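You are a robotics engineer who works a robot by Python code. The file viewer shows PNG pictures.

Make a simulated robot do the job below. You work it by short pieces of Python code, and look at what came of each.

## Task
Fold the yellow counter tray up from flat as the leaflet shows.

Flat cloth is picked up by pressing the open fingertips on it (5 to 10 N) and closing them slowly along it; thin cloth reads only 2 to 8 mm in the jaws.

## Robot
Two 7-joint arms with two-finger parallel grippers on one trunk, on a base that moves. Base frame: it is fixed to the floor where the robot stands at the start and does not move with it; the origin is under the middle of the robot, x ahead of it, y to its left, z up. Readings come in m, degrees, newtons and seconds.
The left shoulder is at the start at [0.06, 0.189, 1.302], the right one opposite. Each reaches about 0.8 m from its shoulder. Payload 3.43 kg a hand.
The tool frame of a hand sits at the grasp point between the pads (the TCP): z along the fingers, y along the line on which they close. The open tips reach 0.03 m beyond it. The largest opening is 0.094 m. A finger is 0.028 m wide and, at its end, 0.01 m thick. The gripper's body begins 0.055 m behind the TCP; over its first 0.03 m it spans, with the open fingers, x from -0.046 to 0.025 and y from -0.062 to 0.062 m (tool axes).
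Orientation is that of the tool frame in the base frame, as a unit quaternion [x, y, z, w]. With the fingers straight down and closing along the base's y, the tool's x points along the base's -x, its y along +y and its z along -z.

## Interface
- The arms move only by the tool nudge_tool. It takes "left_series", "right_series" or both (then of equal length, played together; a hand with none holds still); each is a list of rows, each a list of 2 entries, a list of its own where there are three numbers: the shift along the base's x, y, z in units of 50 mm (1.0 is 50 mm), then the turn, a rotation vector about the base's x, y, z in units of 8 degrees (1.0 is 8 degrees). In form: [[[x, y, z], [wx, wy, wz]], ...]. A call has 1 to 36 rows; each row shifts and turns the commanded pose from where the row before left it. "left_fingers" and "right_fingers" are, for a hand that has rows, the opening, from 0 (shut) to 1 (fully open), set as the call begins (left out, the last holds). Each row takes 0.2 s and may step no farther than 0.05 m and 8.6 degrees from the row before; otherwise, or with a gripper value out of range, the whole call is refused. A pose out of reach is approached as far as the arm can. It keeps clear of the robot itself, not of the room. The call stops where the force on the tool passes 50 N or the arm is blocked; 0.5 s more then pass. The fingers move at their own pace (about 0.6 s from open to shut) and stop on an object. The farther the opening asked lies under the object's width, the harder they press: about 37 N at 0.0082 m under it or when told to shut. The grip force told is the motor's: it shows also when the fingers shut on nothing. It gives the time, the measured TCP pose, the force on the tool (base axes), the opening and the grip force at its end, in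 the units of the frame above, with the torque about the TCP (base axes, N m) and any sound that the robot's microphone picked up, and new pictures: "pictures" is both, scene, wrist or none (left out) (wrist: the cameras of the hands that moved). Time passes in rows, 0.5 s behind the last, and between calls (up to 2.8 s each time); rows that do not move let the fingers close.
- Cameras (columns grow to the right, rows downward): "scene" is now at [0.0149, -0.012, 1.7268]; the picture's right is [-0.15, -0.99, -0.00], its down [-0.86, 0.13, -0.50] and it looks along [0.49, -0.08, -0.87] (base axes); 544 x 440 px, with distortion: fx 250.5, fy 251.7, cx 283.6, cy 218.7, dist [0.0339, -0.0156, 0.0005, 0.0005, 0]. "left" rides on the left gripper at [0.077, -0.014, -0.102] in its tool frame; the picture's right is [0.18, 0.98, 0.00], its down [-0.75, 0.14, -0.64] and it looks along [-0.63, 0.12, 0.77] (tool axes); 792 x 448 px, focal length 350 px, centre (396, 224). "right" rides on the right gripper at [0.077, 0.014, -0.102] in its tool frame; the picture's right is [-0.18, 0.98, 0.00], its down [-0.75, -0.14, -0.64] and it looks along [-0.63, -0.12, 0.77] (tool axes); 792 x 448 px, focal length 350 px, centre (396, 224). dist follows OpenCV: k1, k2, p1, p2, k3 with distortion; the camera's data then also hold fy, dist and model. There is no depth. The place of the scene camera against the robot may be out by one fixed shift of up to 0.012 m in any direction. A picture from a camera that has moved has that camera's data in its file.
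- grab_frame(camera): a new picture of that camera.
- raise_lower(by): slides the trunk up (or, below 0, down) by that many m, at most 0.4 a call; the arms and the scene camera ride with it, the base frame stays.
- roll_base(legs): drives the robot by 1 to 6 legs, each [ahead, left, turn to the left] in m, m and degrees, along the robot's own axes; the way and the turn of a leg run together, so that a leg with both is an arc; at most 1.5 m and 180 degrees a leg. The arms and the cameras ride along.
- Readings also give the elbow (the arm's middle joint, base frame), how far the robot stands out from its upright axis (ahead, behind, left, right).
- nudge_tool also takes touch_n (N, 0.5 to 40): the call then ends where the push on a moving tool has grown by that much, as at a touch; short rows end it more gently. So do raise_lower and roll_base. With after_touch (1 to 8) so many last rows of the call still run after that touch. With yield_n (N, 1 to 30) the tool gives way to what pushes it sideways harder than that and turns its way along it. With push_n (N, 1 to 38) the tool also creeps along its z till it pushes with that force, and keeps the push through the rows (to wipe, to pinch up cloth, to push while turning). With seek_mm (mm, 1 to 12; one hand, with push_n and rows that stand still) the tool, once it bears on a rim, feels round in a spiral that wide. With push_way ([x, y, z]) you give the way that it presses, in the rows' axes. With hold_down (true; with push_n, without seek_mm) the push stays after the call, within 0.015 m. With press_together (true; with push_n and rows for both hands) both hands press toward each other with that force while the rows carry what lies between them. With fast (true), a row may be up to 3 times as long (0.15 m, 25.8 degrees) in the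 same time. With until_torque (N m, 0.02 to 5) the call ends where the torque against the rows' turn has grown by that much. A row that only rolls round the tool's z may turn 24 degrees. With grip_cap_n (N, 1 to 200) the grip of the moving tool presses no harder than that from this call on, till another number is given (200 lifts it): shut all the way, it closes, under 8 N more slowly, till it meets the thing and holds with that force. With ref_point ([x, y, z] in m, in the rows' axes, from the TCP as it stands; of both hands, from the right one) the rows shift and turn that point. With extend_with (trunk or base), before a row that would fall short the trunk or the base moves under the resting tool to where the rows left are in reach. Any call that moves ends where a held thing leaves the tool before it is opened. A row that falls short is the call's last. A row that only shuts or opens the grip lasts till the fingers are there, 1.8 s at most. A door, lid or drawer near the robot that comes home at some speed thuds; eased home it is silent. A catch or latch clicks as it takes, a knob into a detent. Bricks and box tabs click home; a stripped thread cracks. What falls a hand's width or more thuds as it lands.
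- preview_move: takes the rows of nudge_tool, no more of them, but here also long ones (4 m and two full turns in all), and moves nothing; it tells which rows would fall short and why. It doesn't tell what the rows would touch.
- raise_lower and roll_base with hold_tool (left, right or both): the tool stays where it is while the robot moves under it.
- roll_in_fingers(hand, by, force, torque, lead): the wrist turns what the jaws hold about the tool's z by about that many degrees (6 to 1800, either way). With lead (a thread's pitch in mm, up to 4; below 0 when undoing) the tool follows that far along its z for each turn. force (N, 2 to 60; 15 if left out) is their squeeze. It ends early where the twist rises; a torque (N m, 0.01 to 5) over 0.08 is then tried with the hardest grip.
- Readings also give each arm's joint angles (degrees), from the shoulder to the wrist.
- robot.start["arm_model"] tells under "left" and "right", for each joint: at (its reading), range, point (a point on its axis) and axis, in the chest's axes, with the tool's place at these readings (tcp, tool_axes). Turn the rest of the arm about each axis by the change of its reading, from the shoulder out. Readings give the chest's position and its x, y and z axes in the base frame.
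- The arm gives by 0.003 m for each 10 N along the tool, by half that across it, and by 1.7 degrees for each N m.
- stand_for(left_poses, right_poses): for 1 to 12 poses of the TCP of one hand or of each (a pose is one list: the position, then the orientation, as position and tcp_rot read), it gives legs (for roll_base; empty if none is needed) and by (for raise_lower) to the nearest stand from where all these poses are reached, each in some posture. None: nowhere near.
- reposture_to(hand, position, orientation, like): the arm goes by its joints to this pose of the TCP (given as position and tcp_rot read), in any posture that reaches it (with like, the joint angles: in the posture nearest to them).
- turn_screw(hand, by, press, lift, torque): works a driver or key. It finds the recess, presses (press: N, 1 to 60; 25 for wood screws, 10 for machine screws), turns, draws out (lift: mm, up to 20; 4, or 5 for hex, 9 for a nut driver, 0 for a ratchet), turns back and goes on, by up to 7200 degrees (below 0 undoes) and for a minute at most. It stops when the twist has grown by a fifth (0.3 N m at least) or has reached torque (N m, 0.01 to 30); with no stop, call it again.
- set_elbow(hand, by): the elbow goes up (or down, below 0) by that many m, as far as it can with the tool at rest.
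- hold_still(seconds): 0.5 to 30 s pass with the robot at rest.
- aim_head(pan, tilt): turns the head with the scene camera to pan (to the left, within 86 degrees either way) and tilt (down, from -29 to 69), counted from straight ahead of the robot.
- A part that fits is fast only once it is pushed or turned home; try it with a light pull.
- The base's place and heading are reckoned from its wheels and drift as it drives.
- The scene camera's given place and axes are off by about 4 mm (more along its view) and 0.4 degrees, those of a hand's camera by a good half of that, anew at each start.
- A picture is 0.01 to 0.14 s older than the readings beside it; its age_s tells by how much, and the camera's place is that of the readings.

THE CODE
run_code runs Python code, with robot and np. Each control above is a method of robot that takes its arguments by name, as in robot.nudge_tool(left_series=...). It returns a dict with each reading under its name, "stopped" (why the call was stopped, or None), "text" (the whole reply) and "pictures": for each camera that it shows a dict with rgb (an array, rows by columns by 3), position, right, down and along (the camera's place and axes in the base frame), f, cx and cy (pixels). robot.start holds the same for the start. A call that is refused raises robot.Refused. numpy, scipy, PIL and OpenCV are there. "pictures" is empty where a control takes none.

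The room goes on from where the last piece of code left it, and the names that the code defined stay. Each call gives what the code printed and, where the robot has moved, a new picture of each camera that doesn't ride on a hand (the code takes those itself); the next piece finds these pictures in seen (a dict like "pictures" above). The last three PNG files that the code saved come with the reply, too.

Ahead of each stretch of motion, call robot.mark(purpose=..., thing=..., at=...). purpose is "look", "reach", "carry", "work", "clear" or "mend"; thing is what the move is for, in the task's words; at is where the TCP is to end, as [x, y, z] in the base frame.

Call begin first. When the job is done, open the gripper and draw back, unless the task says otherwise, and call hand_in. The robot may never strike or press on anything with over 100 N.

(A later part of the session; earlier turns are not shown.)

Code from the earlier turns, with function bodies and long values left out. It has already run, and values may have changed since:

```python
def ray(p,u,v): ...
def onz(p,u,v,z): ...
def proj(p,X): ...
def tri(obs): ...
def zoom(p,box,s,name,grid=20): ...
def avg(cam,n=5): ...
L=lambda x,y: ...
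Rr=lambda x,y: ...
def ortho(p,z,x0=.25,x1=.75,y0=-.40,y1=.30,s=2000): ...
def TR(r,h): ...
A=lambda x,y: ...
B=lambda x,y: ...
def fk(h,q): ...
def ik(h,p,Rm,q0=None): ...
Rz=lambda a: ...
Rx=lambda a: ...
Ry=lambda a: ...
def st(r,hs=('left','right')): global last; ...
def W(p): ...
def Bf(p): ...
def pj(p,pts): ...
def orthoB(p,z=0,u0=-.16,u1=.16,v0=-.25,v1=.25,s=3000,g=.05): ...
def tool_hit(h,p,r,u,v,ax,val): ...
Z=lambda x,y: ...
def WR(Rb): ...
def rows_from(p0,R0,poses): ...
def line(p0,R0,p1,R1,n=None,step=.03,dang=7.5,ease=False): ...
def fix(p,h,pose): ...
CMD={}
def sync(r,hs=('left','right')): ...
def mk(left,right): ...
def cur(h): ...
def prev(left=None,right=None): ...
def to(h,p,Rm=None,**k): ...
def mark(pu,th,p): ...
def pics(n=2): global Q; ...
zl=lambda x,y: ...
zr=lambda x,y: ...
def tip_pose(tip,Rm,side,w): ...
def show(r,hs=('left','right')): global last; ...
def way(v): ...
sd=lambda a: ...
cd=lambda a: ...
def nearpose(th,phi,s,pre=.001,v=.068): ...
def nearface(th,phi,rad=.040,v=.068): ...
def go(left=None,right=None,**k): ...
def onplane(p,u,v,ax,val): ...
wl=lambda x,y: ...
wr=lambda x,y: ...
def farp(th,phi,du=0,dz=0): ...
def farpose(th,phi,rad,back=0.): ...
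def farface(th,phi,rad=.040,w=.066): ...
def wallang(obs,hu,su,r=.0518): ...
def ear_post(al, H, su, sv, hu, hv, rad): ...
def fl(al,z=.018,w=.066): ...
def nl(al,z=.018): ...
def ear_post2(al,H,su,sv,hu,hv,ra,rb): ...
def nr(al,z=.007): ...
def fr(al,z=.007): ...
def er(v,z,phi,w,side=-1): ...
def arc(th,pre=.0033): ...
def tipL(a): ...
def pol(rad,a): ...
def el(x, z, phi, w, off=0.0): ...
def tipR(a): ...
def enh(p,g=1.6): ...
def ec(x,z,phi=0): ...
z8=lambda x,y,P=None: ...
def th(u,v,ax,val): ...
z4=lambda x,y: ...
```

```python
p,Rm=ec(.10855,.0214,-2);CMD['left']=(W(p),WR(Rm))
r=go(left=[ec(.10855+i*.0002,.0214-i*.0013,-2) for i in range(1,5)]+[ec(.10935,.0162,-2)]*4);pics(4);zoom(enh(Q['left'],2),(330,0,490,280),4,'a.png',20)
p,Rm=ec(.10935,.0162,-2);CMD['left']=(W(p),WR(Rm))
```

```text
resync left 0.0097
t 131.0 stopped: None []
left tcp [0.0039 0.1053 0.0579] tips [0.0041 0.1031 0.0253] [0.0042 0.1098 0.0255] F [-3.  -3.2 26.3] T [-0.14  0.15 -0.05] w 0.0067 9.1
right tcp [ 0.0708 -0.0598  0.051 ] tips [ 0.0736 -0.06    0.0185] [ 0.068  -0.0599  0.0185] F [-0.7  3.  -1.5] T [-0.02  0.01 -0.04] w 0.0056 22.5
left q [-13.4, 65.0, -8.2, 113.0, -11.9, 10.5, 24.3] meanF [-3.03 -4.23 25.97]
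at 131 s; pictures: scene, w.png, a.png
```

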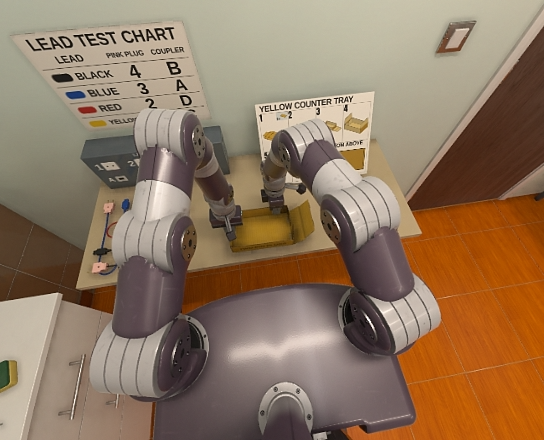

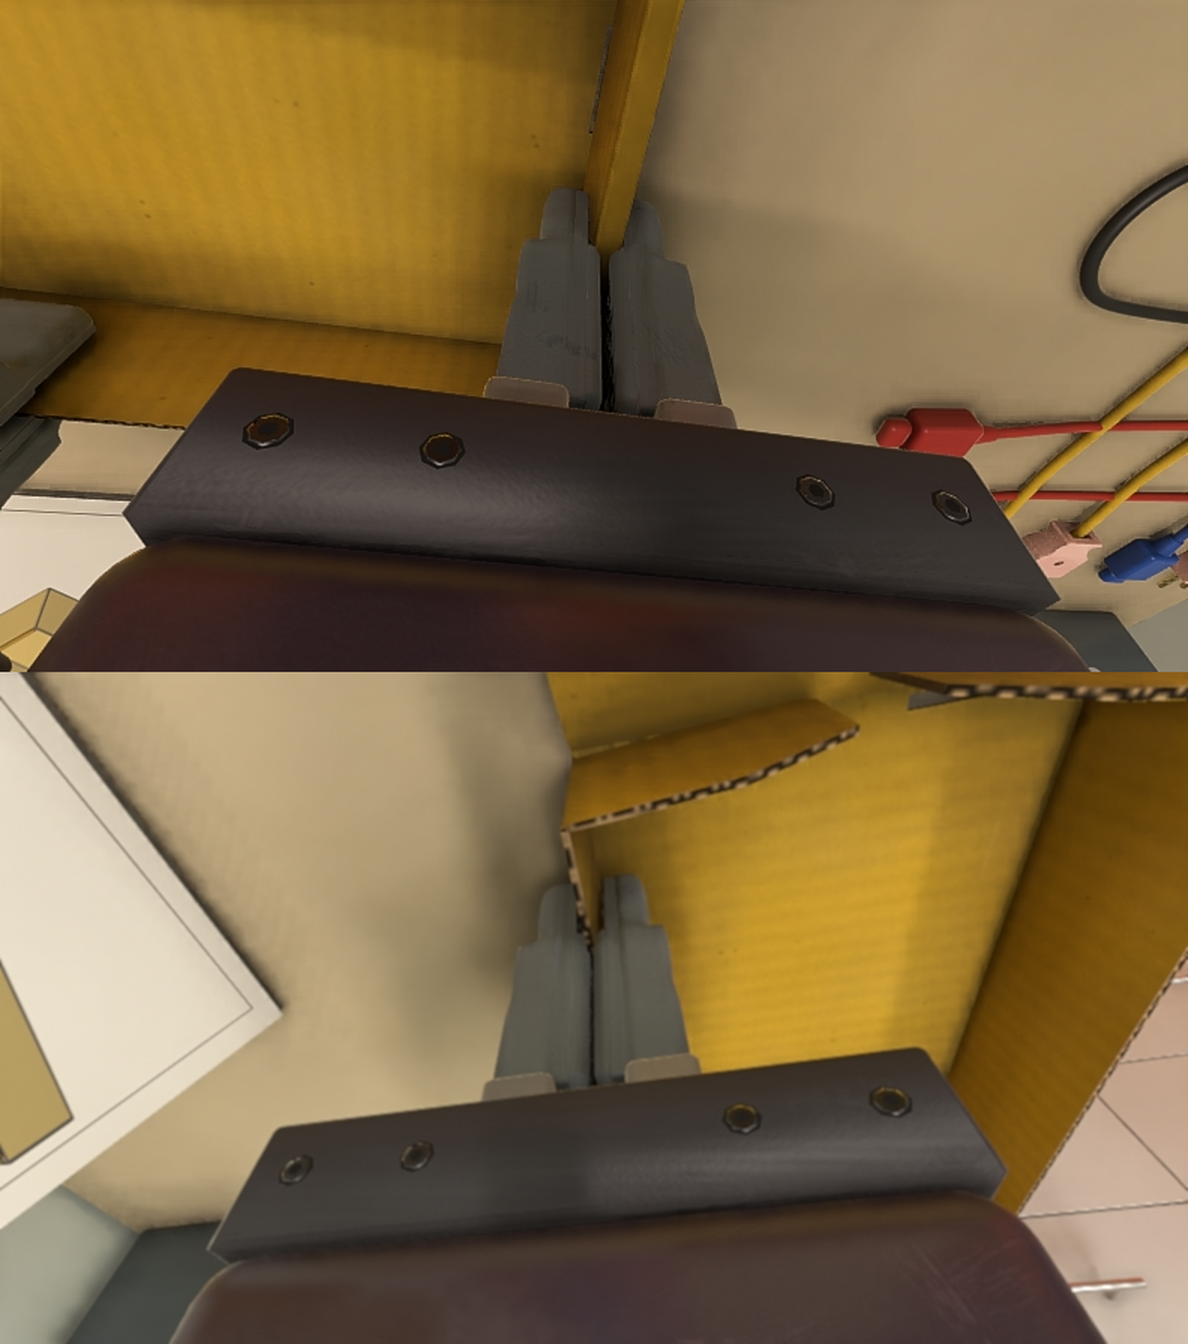

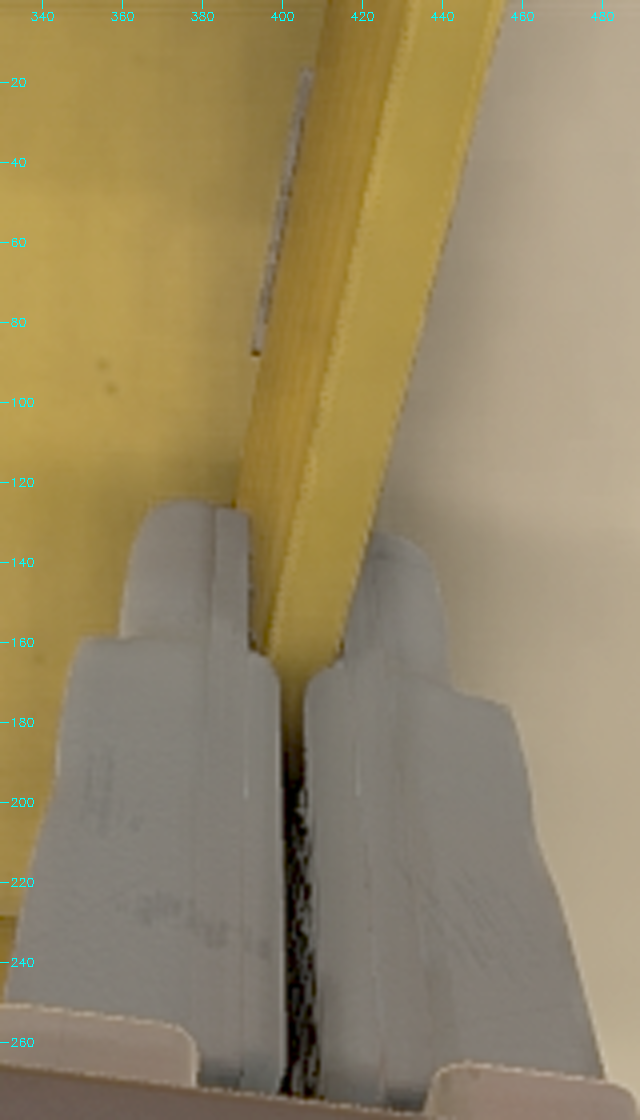

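```python
r=robot.hold_still(seconds=1);show(r);print(r['text']);pics(4);zoom(enh(Q['left'],2),(350,0,490,130),9,'a.png',10)
```

```text
t 132.0 stopped: None []
left tcp [0.0039 0.1055 0.0579] tips [0.0042 0.1033 0.0253] [0.0042 0.1101 0.0255] F [-2.8 -3.5 25.4] T [-0.18  0.1  -0.11] w 0.0068 9.5
right tcp [ 0.0708 -0.0598  0.0511] tips [ 0.0736 -0.06    0.0186] [ 0.068  -0.0599  0.0186] F [-0.4  3.5 -1. ] T [-0.06  0.02 -0.05] w 0.0056 22.9
time: 132.0
left_position: [0.5737, 0.0143, 0.8579]
left_tcp_rot: [0.148, 0.989, 0.017, 0.006]
left_force: [-3.7, -2.5, 25.4]
left_mean force: [-3.78, -2.25, 25.3]
left_torque: [-0.14, 0.15, -0.11]
left_gripper_width: 0.0068
left_gripper_force: 9.5
left_joint angles: [-13.3, 65.0, -8.2, 113.0, -11.8, 10.4, 24.3]
left_elbow: [0.5038, 0.047, 1.3223]
right_position: [0.5905, -0.1632, 0.8511]
right_tcp_rot: [-0.595, 0.804, -0.002, -0.002]
right_force: [0.6, 3.5, -1.0]
right_mean force: [0.63, 2.37, -0.74]
right_torque: [-0.05, 0.04, -0.05]
right_gripper_width: 0.0056
right_gripper_force: 22.9
right_joint angles: [-17.0, 56.0, 25.5, 70.0, -0.7, 28.5, -71.7]
right_elbow: [0.4317, -0.1662, 1.2766]
trunk travel left (down, up): [-0.77, 0.22]
robot x, y, heading: [0.1294, 0.0315, -16.2]
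stands out: [0.544, 0.258, 0.267, 0.271]
chest position: [0.1329, 0.0288, 1.1988]
chest axes: [[0.9598, -0.2806, 0.0], [0.2806, 0.9598, 0.0004], [-0.0001, -0.0004, 1.0]]
head pan, tilt: [-8.8, 60.2]
at 132 s; pictures: scene, w.png, a.png
```

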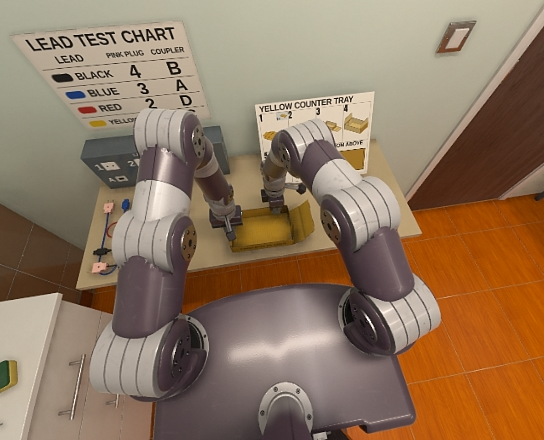

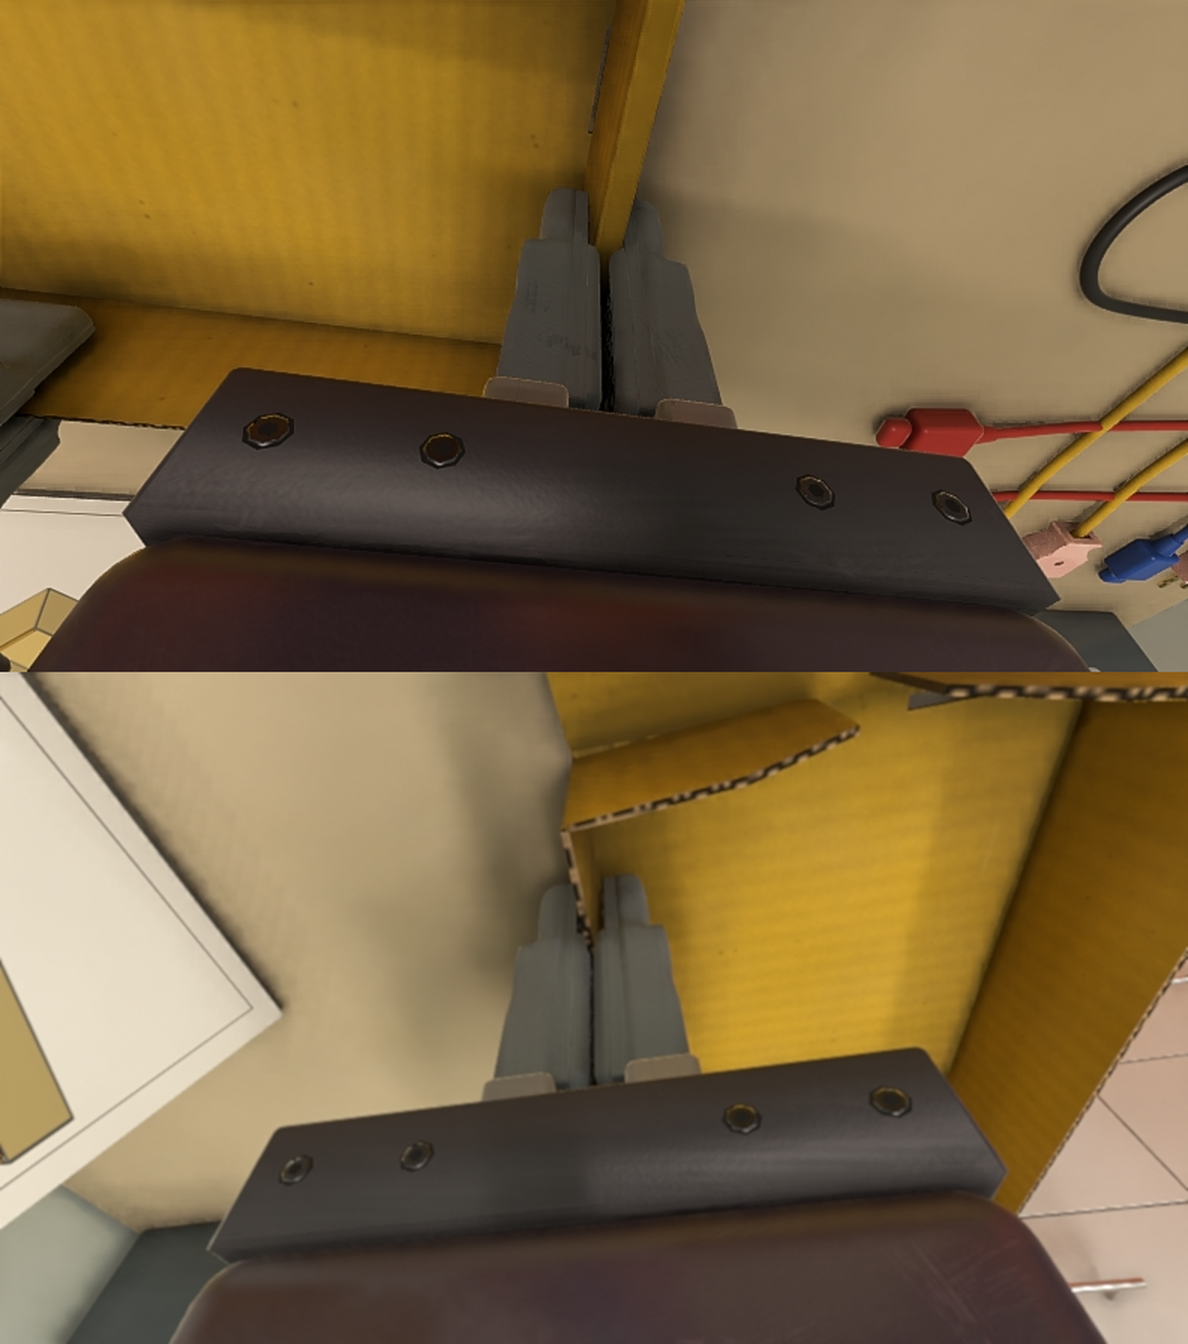

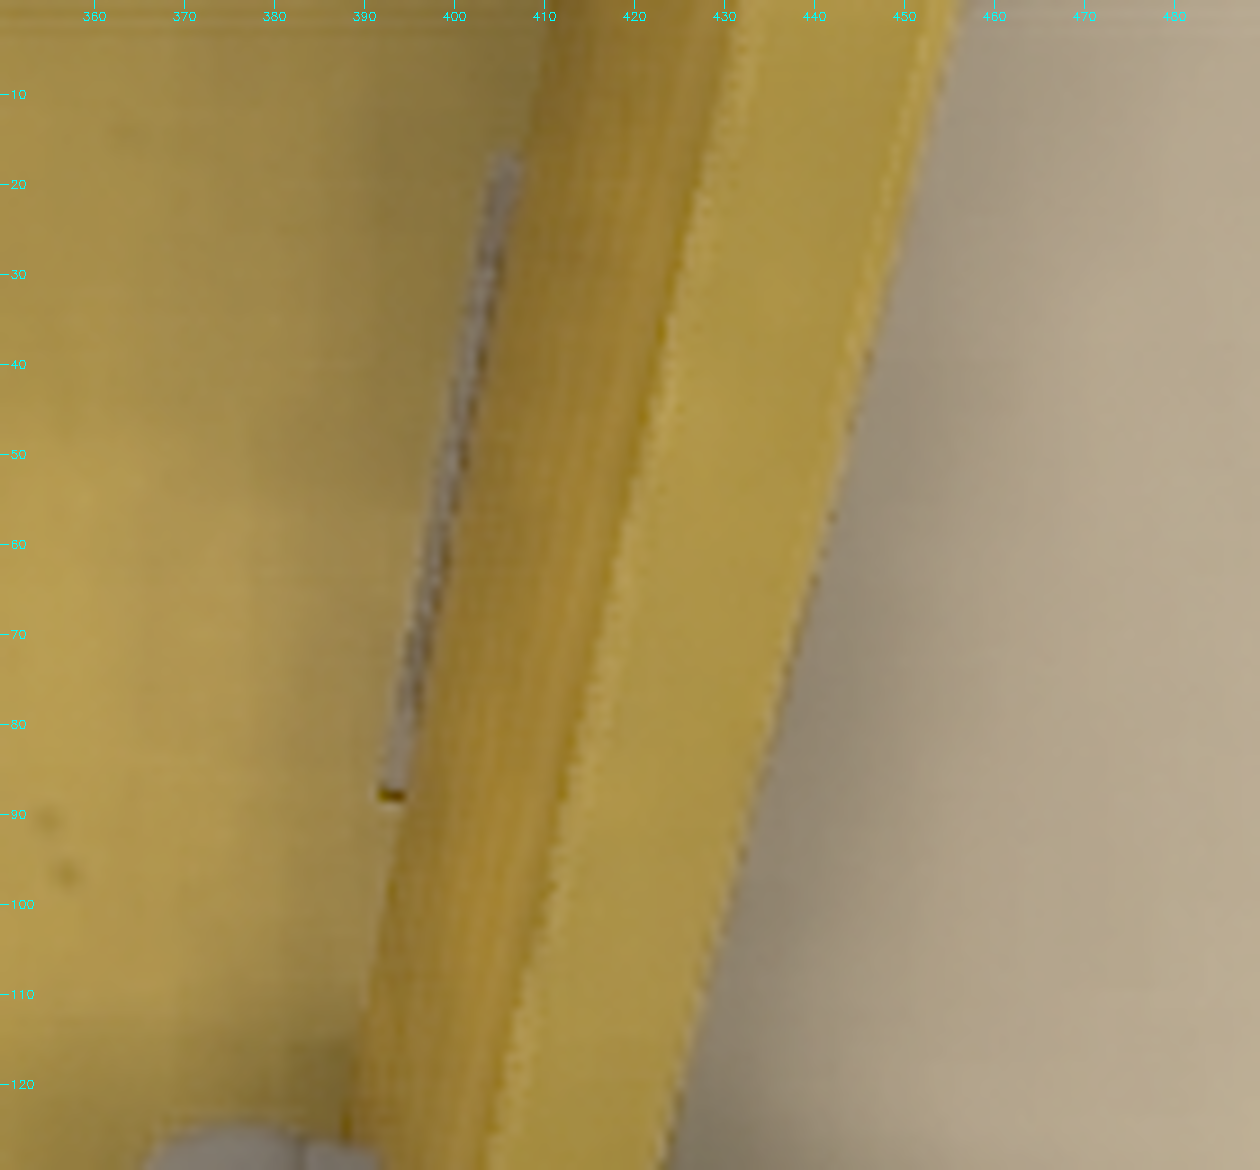

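```python
r=go(left=[ec(.10935,.0162-i*.0012,-2) for i in range(1,5)]+[ec(.10935,.0114,-2)]*3,lw=0,grip_cap_n=7);pics(4);zoom(enh(Q['left'],2),(350,0,490,180),7,'a.png',10)
p,Rm=ec(.10935,.0114,-2);CMD['left']=(W(p),WR(Rm))
```

```text
resync left 0.0138
t 133.7 stopped: None []
left tcp [0.0041 0.1057 0.0574] tips [0.0042 0.1032 0.0248] [0.0042 0.1106 0.0251] F [-5.3 -2.8 36.7] T [-0.04  0.06 -0.12] w 0.0074 8.4
right tcp [ 0.0706 -0.0609  0.0499] tips [ 0.0734 -0.0611  0.0174] [ 0.0678 -0.0611  0.0174] F [ 0.   3.  -1.3] T [-0.14 -0.03 -0.12] w 0.0056 22.2
left q [-13.2, 65.3, -8.2, 112.5, -11.0, 10.9, 23.5] meanF [-4.5  -2.78 37.11]
at 134 s; pictures: scene, w.png, a.png
```

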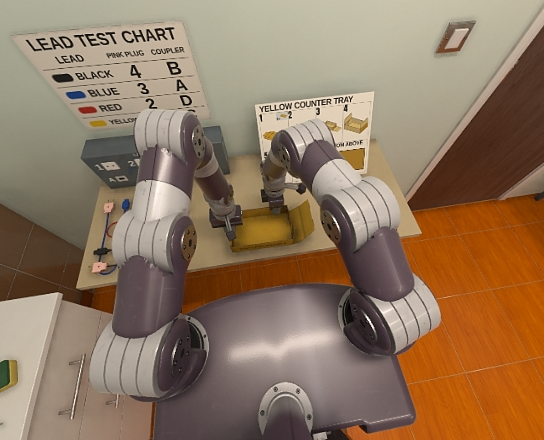

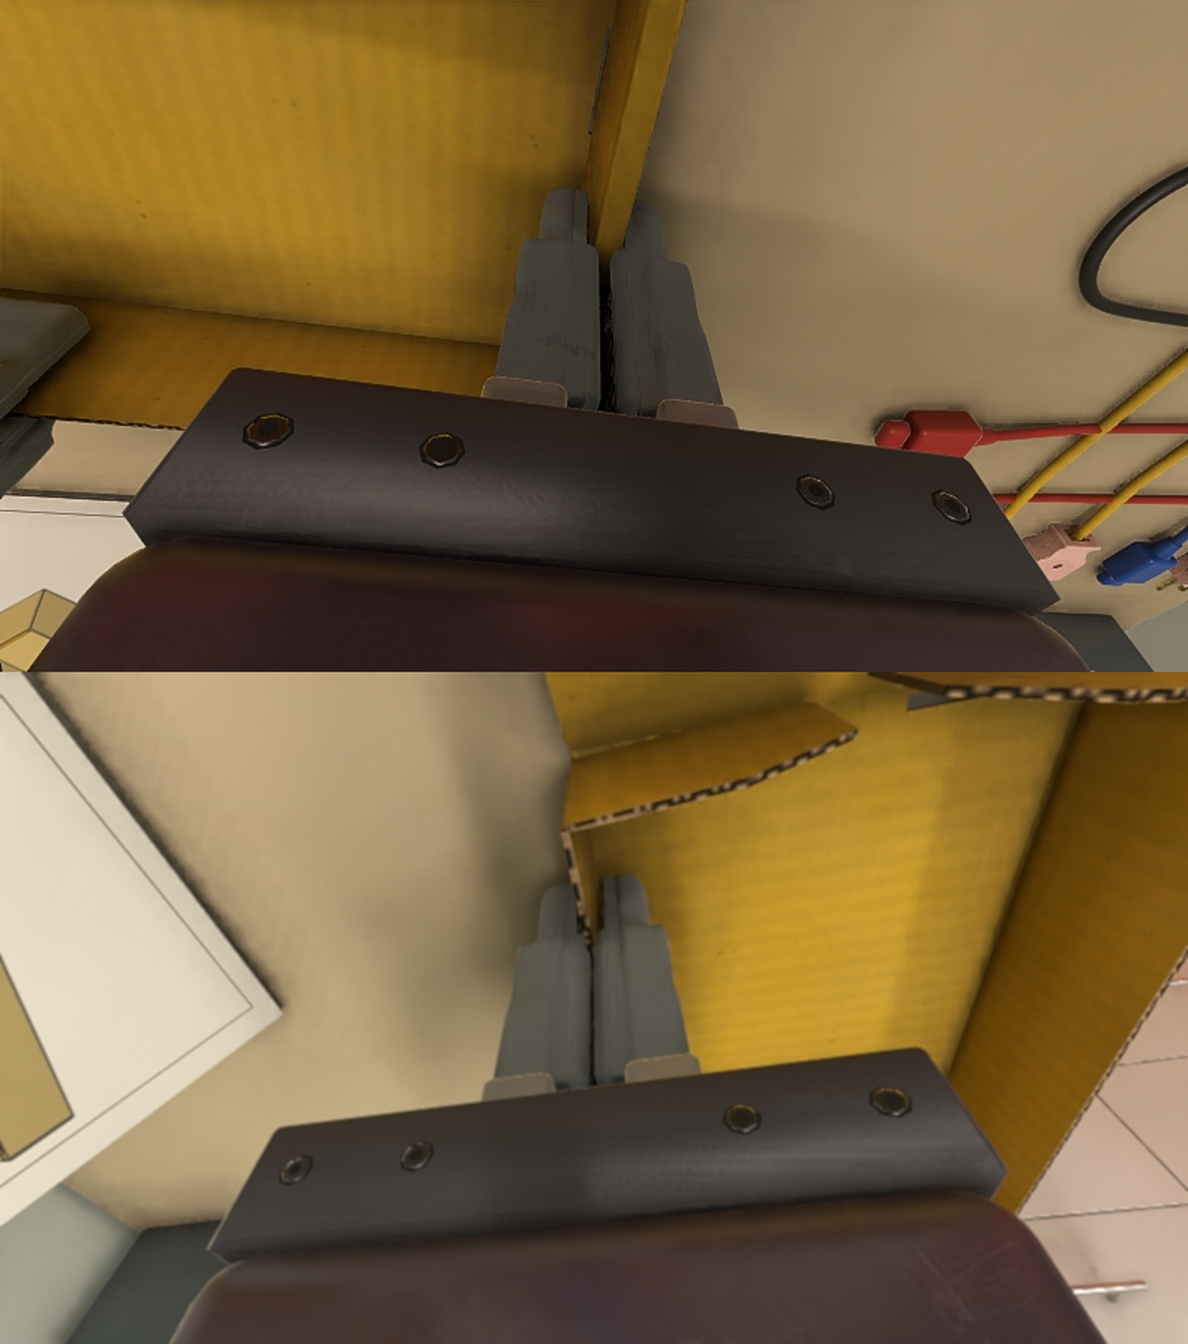

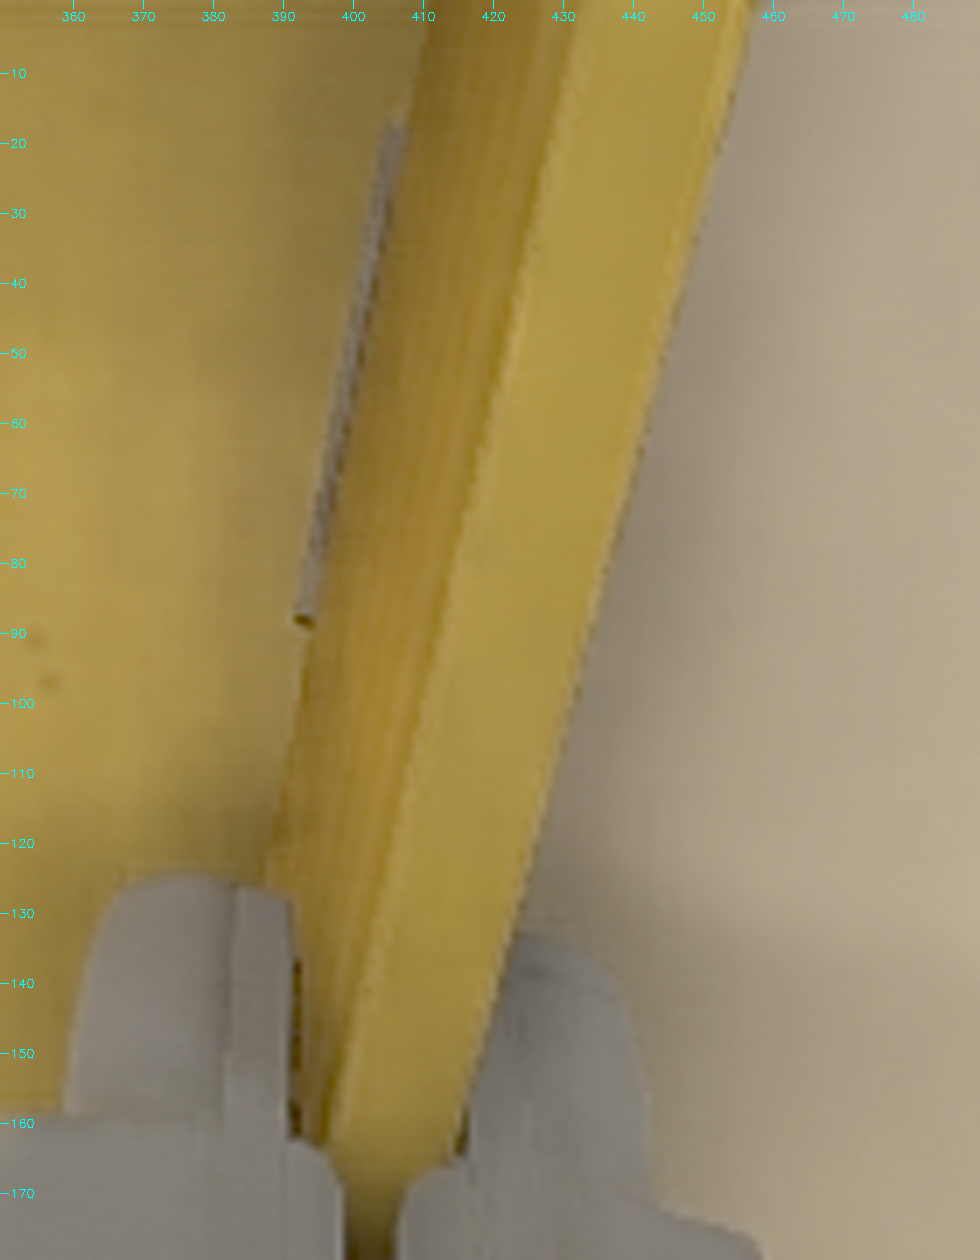

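```python
print(r['text'])
KN={'time','position','tcp_rot','force','mean force','torque','gripper_width','gripper_force','joint angles','elbow','trunk travel left (down, up)','robot x, y, heading','stands out','chest position','chest axes','head pan, tilt',"left joints allow a turn about the tool's z of","right joints allow a turn about the tool's z of"}
_show=show
def show(r,hs=('left','right')):
    _show(r,hs)
    for l in r['text'].split('\n'):
        if l.split(':')[0].replace('left_','').replace('right_','') not in KN: print('  >>',l)
Qk=Q
z7=lambda x,y:(Q['left'],350+(x+.5)/7-.5,(y+.5)/7-.5)
print('slot',onplane(*z7(384,122),2,0),onplane(*z7(294,626),2,0))
for h in [-.0015,0,.002]: print(h,onplane(*z7(386,195),2,h),onplane(*z7(321,570),2,h))
print('top',onplane(*z7(510,300),2,.051),onplane(*z7(672,300),2,.051))
g=Q['left']['rgb'].astype(float)
for v in range(12,94,2):
    c=int(round(405-(v-17)*13/72));print(v,g[v,c-2:c+6,0].astype(int),g[v,c-2:c+6,2].astype(int))
```

```text
time: 133.7
left_position: [0.5739, 0.0144, 0.8574]
left_tcp_rot: [0.146, 0.989, 0.018, 0.004]
left_force: [-5.9, -1.2, 36.7]
left_mean force: [-5.11, -1.38, 37.11]
left_torque: [-0.02, 0.07, -0.12]
left_gripper_width: 0.0074
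left_gripper_force: 8.4
left_joint angles: [-13.2, 65.3, -8.2, 112.5, -11.0, 10.9, 23.5]
left_elbow: [0.5023, 0.05, 1.3206]
right_position: [0.59, -0.1642, 0.8499]
right_tcp_rot: [-0.594, 0.804, -0.003, -0.002]
right_force: [0.9, 2.9, -1.3]
right_mean force: [1.97, 3.05, -1.49]
right_torque: [-0.14, 0.01, -0.12]
right_gripper_width: 0.0056
right_gripper_force: 22.2
right_joint angles: [-17.1, 56.1, 25.5, 69.9, -1.0, 28.5, -71.3]
right_elbow: [0.432, -0.1631, 1.2784]
left joints allow a turn about the tool's z of: [200.0, -140.0]
trunk travel left (down, up): [-0.77, 0.22]
robot x, y, heading: [0.1294, 0.0315, -16.2]
stands out: [0.543, 0.258, 0.267, 0.271]
chest position: [0.1319, 0.0296, 1.1982]
chest axes: [[0.9598, -0.2806, 0.0011], [0.2806, 0.9598, 0.0005], [-0.0012, -0.0002, 1.0]]
head pan, tilt: [-8.8, 60.2]
slot [-0.0425  0.1024  0.    ] [-0.0146  0.1023  0.    ]
-0.0015 [-0.0387  0.1034 -0.0015] [-0.0178  0.1035 -0.0015]
0 [-0.039   0.1032  0.    ] [-0.0183  0.1033  0.    ]
0.002 [-0.0394  0.103   0.002 ] [-0.0189  0.1031  0.002 ]
top [-0.0457  0.1039  0.051 ] [-0.0468  0.11    0.051 ]
12 [67 66 66 66 66 58 57 57] [14 13 13 14 15  7  5  5]
14 [68 64 67 68 66 57 60 58] [14 10 13 14 14  4  7  4]
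16 [68 67 66 70 71 60 56 59] [15 16 16 20 19  8  3  5]
18 [68 63 56 58 61 56 61 62] [17 20 21 27 24 10  8  6]
20 [68 67 62 53 54 57 58 64] [15 19 25 26 30 23 12  9]
22 [69 66 52 52 56 58 64 66] [16 21 20 28 27 16 10  9]
24 [68 66 52 52 55 62 68 69] [16 24 22 28 22 15 12  8]
26 [71 68 56 54 51 59 64 69] [16 20 19 27 22 17 10  9]
28 [70 68 52 51 46 58 66 68] [16 23 22 26 15 14 10  7]
30 [68 65 54 54 41 56 66 68] [17 24 25 29  8 11 10  8]
32 [69 66 58 61 52 46 58 64] [16 20 23 35 25  9 10  8]
34 [70 66 56 59 44 56 61 64] [16 22 26 34 13 13  8  6]
36 [69 65 65 66 52 58 63 65] [17 23 34 38 14 10  8  5]
38 [71 68 66 63 52 58 62 64] [16 21 31 35 20 16  9  7]
40 [74 69 60 63 41 58 62 65] [19 23 26 35  6 13  9  7]
42 [78 75 69 64 54 45 61 64] [18 21 27 33 24  7 12  9]
44 [79 77 57 58 45 56 64 65] [20 26 20 30 13 13 10  7]
46 [78 72 58 56 46 62 67 65] [21 26 25 27  8 12 10  5]
48 [77 77 67 64 52 58 61 66] [19 24 26 34 22 16  8  8]
50 [77 77 59 61 41 60 63 64] [19 28 24 34  8 15 10  7]
52 [78 76 62 56 47 58 62 64] [22 31 30 28 10 11  8  8]
54 [78 79 67 60 49 56 62 63] [19 28 29 32 18 14 10  7]
56 [80 78 60 60 46 61 68 67] [20 30 26 32 10 13 11  7]
58 [84 74 57 62 56 62 69 70] [26 31 26 31 13  9  8  6]
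60 [86 84 60 58 48 63 68 70] [23 31 23 30 14 16 10  8]
62 [87 74 60 60 50 64 68 69] [24 24 26 31 11 12  8  7]
64 [90 70 56 49 58 66 69 70] [30 26 25 18 14 11  8  7]
66 [93 92 63 56 42 62 68 70] [26 36 25 27  6 12 10  6]
68 [90 86 55 50 64 69 73 72] [26 36 22 20 21 11  9  8]
70 [88 89 63 54 43 64 72 73] [22 31 22 26 12 17 13  8]
72 [85 86 56 53 44 62 72 74] [23 36 23 27  9 11 11  9]
74 [85 79 56 48 58 64 71 75] [26 33 26 19 17 10 10  9]
76 [88 86 66 61 50 61 65 68] [23 31 26 32 16 14  8  6]
78 [88 86 60 60 58 65 68 71] [25 34 24 29 17 12  8  7]
80 [85 72 70 64 65 70 70 76] [26 27 36 27 17 11  6  8]
82 [87 84 72 70 71 70 74 74] [23 29 31 35 28 16 12  7]
84 [90 84 70 72 67 72 76 74] [26 32 32 36 21 14 12  7]
86 [88 69 68 68 68 73 74 78] [28 23 33 31 18 12  8  9]
88 [94 94 42 30 50 75 82 80] [24 33  0  0  6 18 15  9]
90 [92 92 90 87 79 78 80 82] [22 24 28 27 18 12 10 10]
92 [90 90 90 91 81 71 78 81] [20 20 22 25 17  6 10 10]
at 134 s; pictures: none, as the robot has not moved
```

```python
mark('work','yellow counter tray: check that the left tabs hold',ec(.107,.0255,-1)[0])
r=go(left=[ec(.1085,.017,-2),ec(.1077,.022,-1.5),ec(.107,.0255,-1)]);pics(2);zoom(enh(Q['left'],2),(350,0,490,180),7,'b.png',10);Qk2=Q
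r=go(left=[ec(.1062,.0258,-1)],lw=.016);pics(4);zoom(enh(Q['left'],2),(350,0,490,180),7,'a.png',10)
```

```text
t 134.6 stopped: None []
left tcp [0.0053 0.1063 0.0584] tips [0.0052 0.1033 0.0258] [0.0053 0.1106 0.026 ] F [-1.3 -0.5  1.4] T [-0.02 -0.03 -0.02] w 0.0073 7.6
right tcp [ 0.0719 -0.0609  0.0496] tips [ 0.0747 -0.0611  0.0171] [ 0.0691 -0.0611  0.0171] F [-0.1  0.5 -0.3] T [-0.06  0.01 -0.02] w 0.0056 22.8
left q [-12.9, 64.5, -8.0, 113.4, -7.1, 10.2, 19.3] meanF None
t 135.8 stopped: None []
left tcp [0.0051 0.1055 0.0583] tips [0.0049 0.0982 0.0256] [0.005  0.1142 0.026 ] F [ 0.  -0.4 -0.2] T [0.   0.02 0.02] w 0.016 0.1
right tcp [ 0.0708 -0.0591  0.0498] tips [ 0.0736 -0.0593  0.0173] [ 0.068  -0.0593  0.0173] F [-0.3  0.   0.1] T [-0.01  0.06  0.  ] w 0.0056 22.7
left q [-13.0, 64.6, -8.0, 113.1, -6.6, 10.6, 18.9] meanF None
at 136 s; pictures: scene, b.png, w.png, a.png
```

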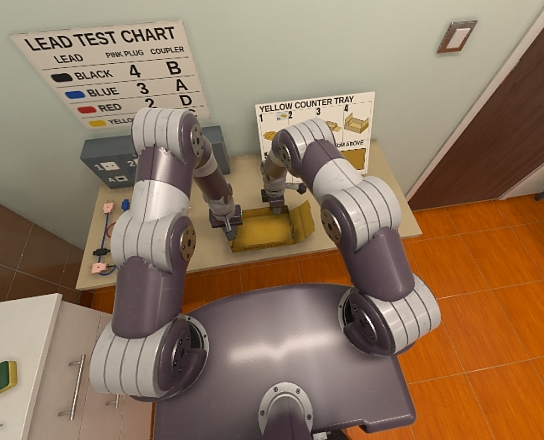

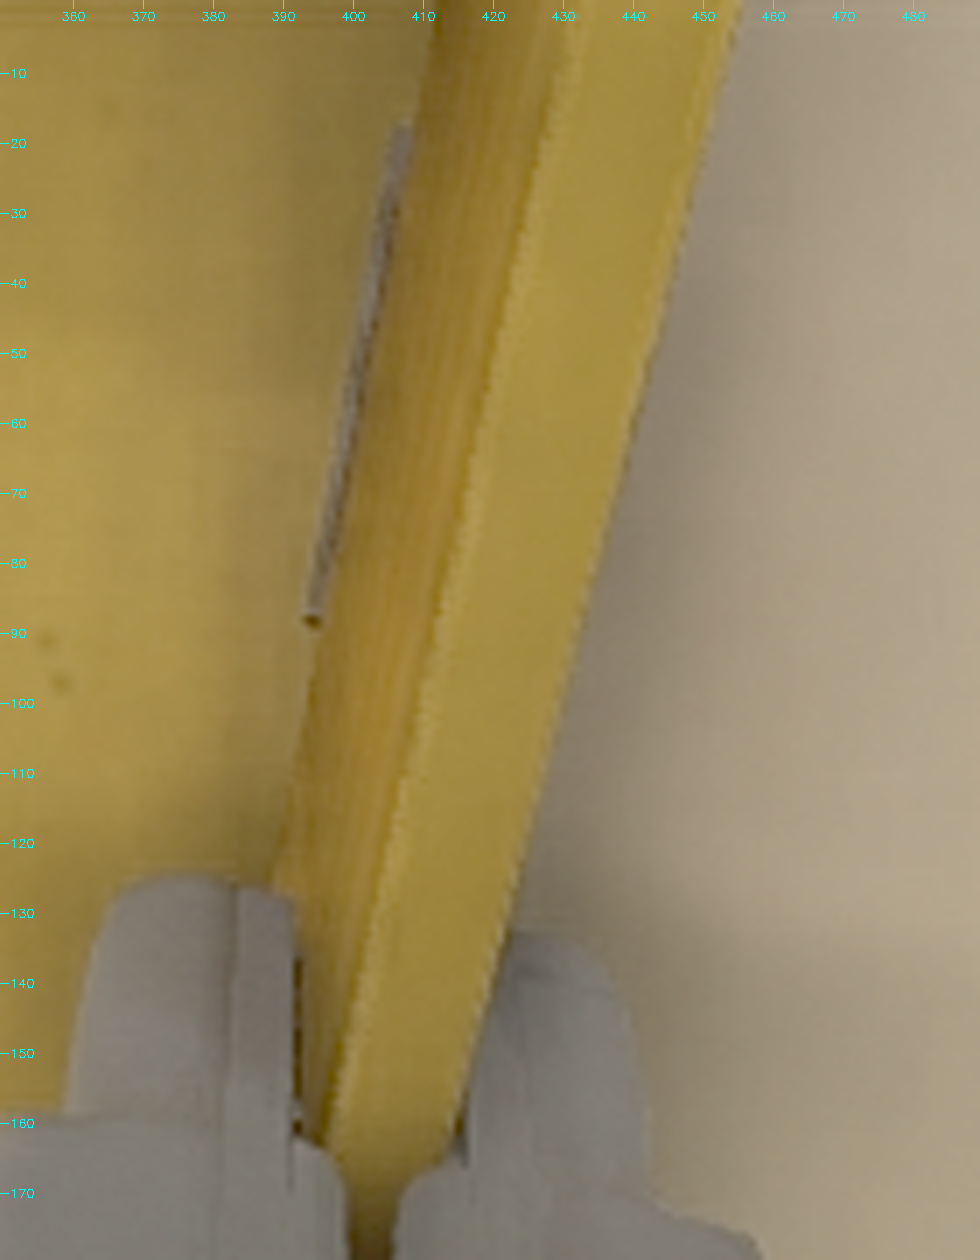

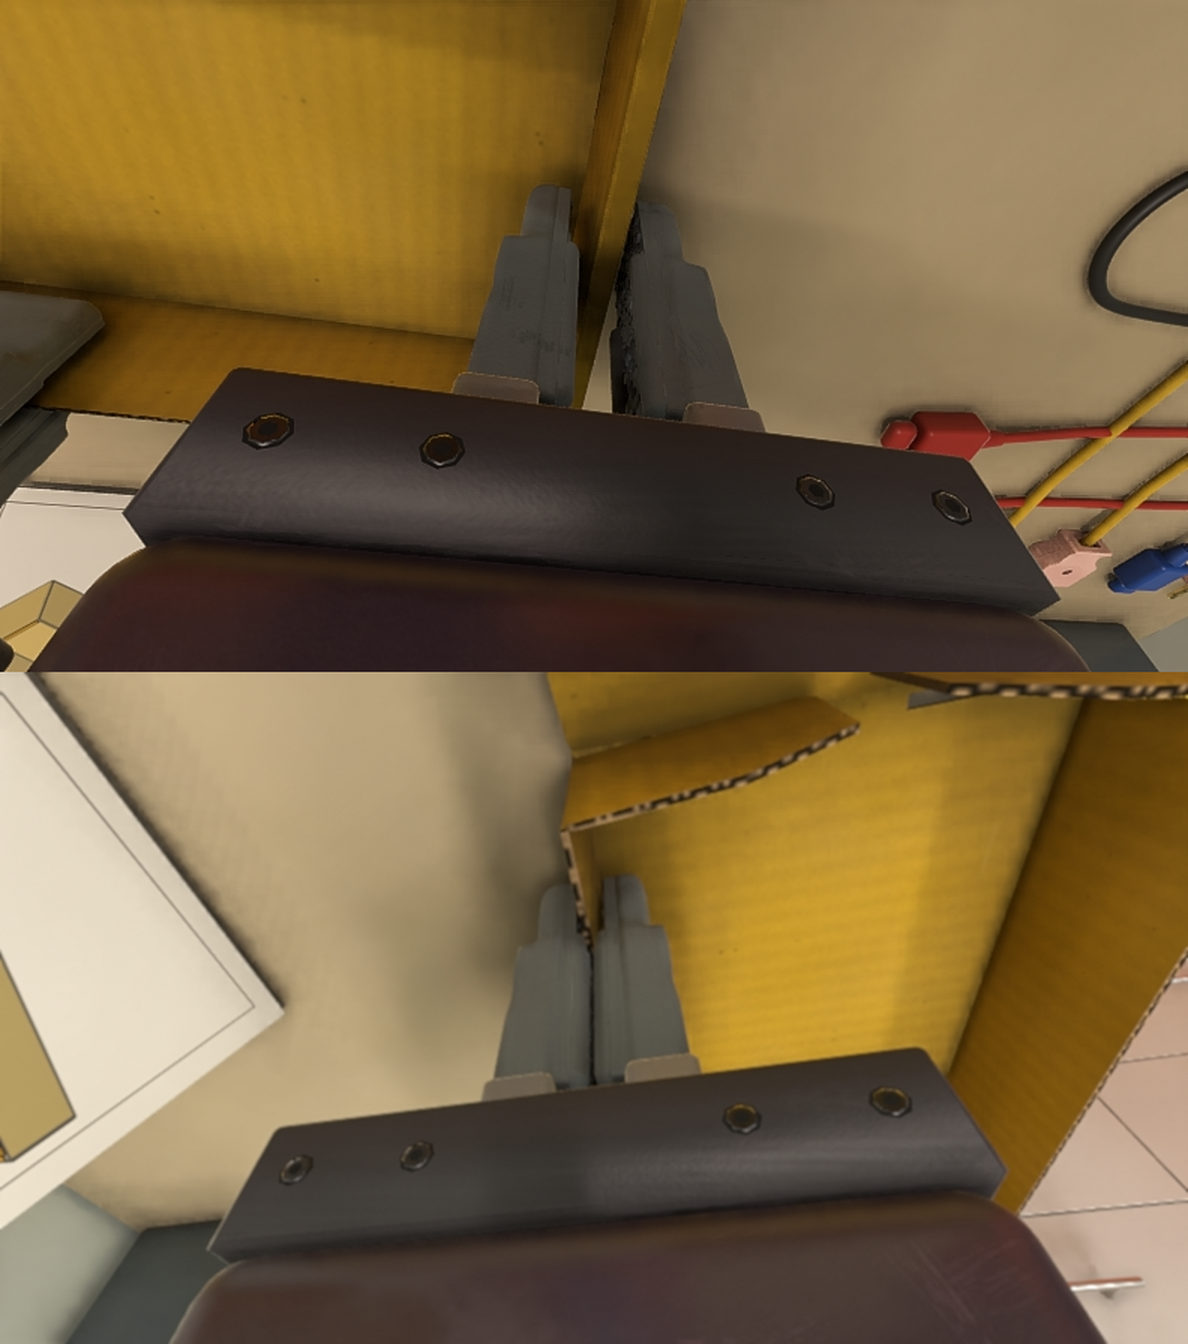

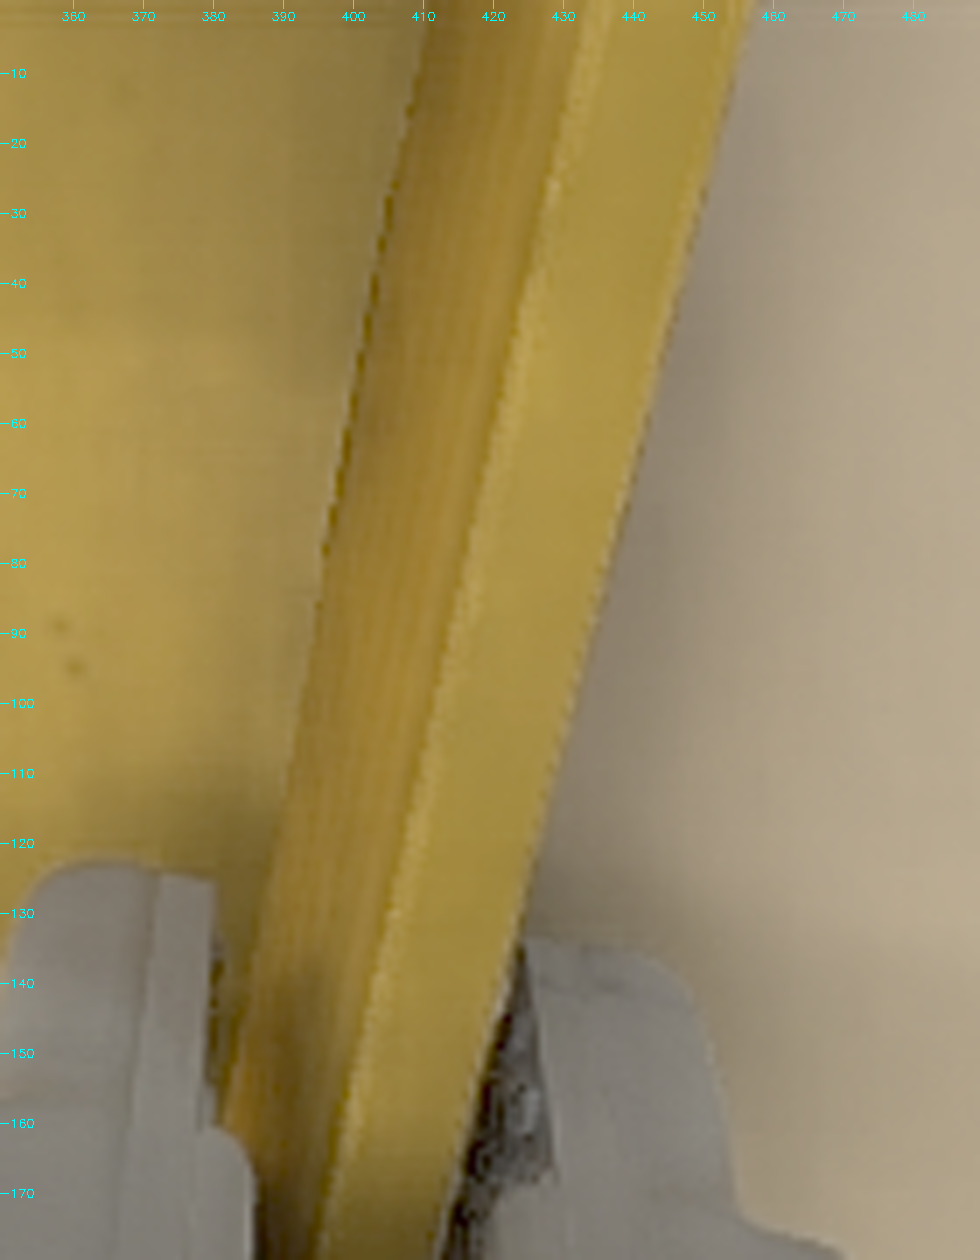

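```python
a=onplane(*z7(527,300),2,.052);b=onplane(*z7(668,300),2,.051);c=onplane(*z7(372,950),2,.052);print(a,b,c,onplane(*z7(358,390),2,0))
Qk3=Q
xe=c[1]+.003
mark('work','yellow counter tray: press the top of the left inner wall down',el(xe,.051,0,.016)[0])
r=go(left=[ec(.1062,.042,0),ec(.1075,.057,0),el(xe,.058,0,.016),el(xe,.055,0,.016)]);pics(2);zoom(enh(Q['left'],2),(330,60,470,200),7,'a.png',10)
```

```text
[-0.0448  0.1044  0.052 ] [-0.0456  0.1099  0.051 ] [-0.0174  0.1037  0.052 ] [-0.0278  0.1027  0.    ]
t 137.1 stopped: None []
left tcp [0.0053 0.1144 0.0857] tips [0.0053 0.1065 0.0532] [0.0054 0.1225 0.0532] F [-0.4 -0.5 -0.4] T [0.03 0.02 0.03] w 0.016 0.1
right tcp [ 0.0709 -0.0592  0.0496] tips [ 0.0737 -0.0594  0.0171] [ 0.0681 -0.0594  0.0171] F [ 0.4  0.4 -0.1] T [0.04 0.02 0.02] w 0.0056 22.6
left q [-11.2, 59.6, -8.2, 116.5, -1.1, 11.8, 11.6] meanF None
at 137 s; pictures: scene, w.png, a.png
```

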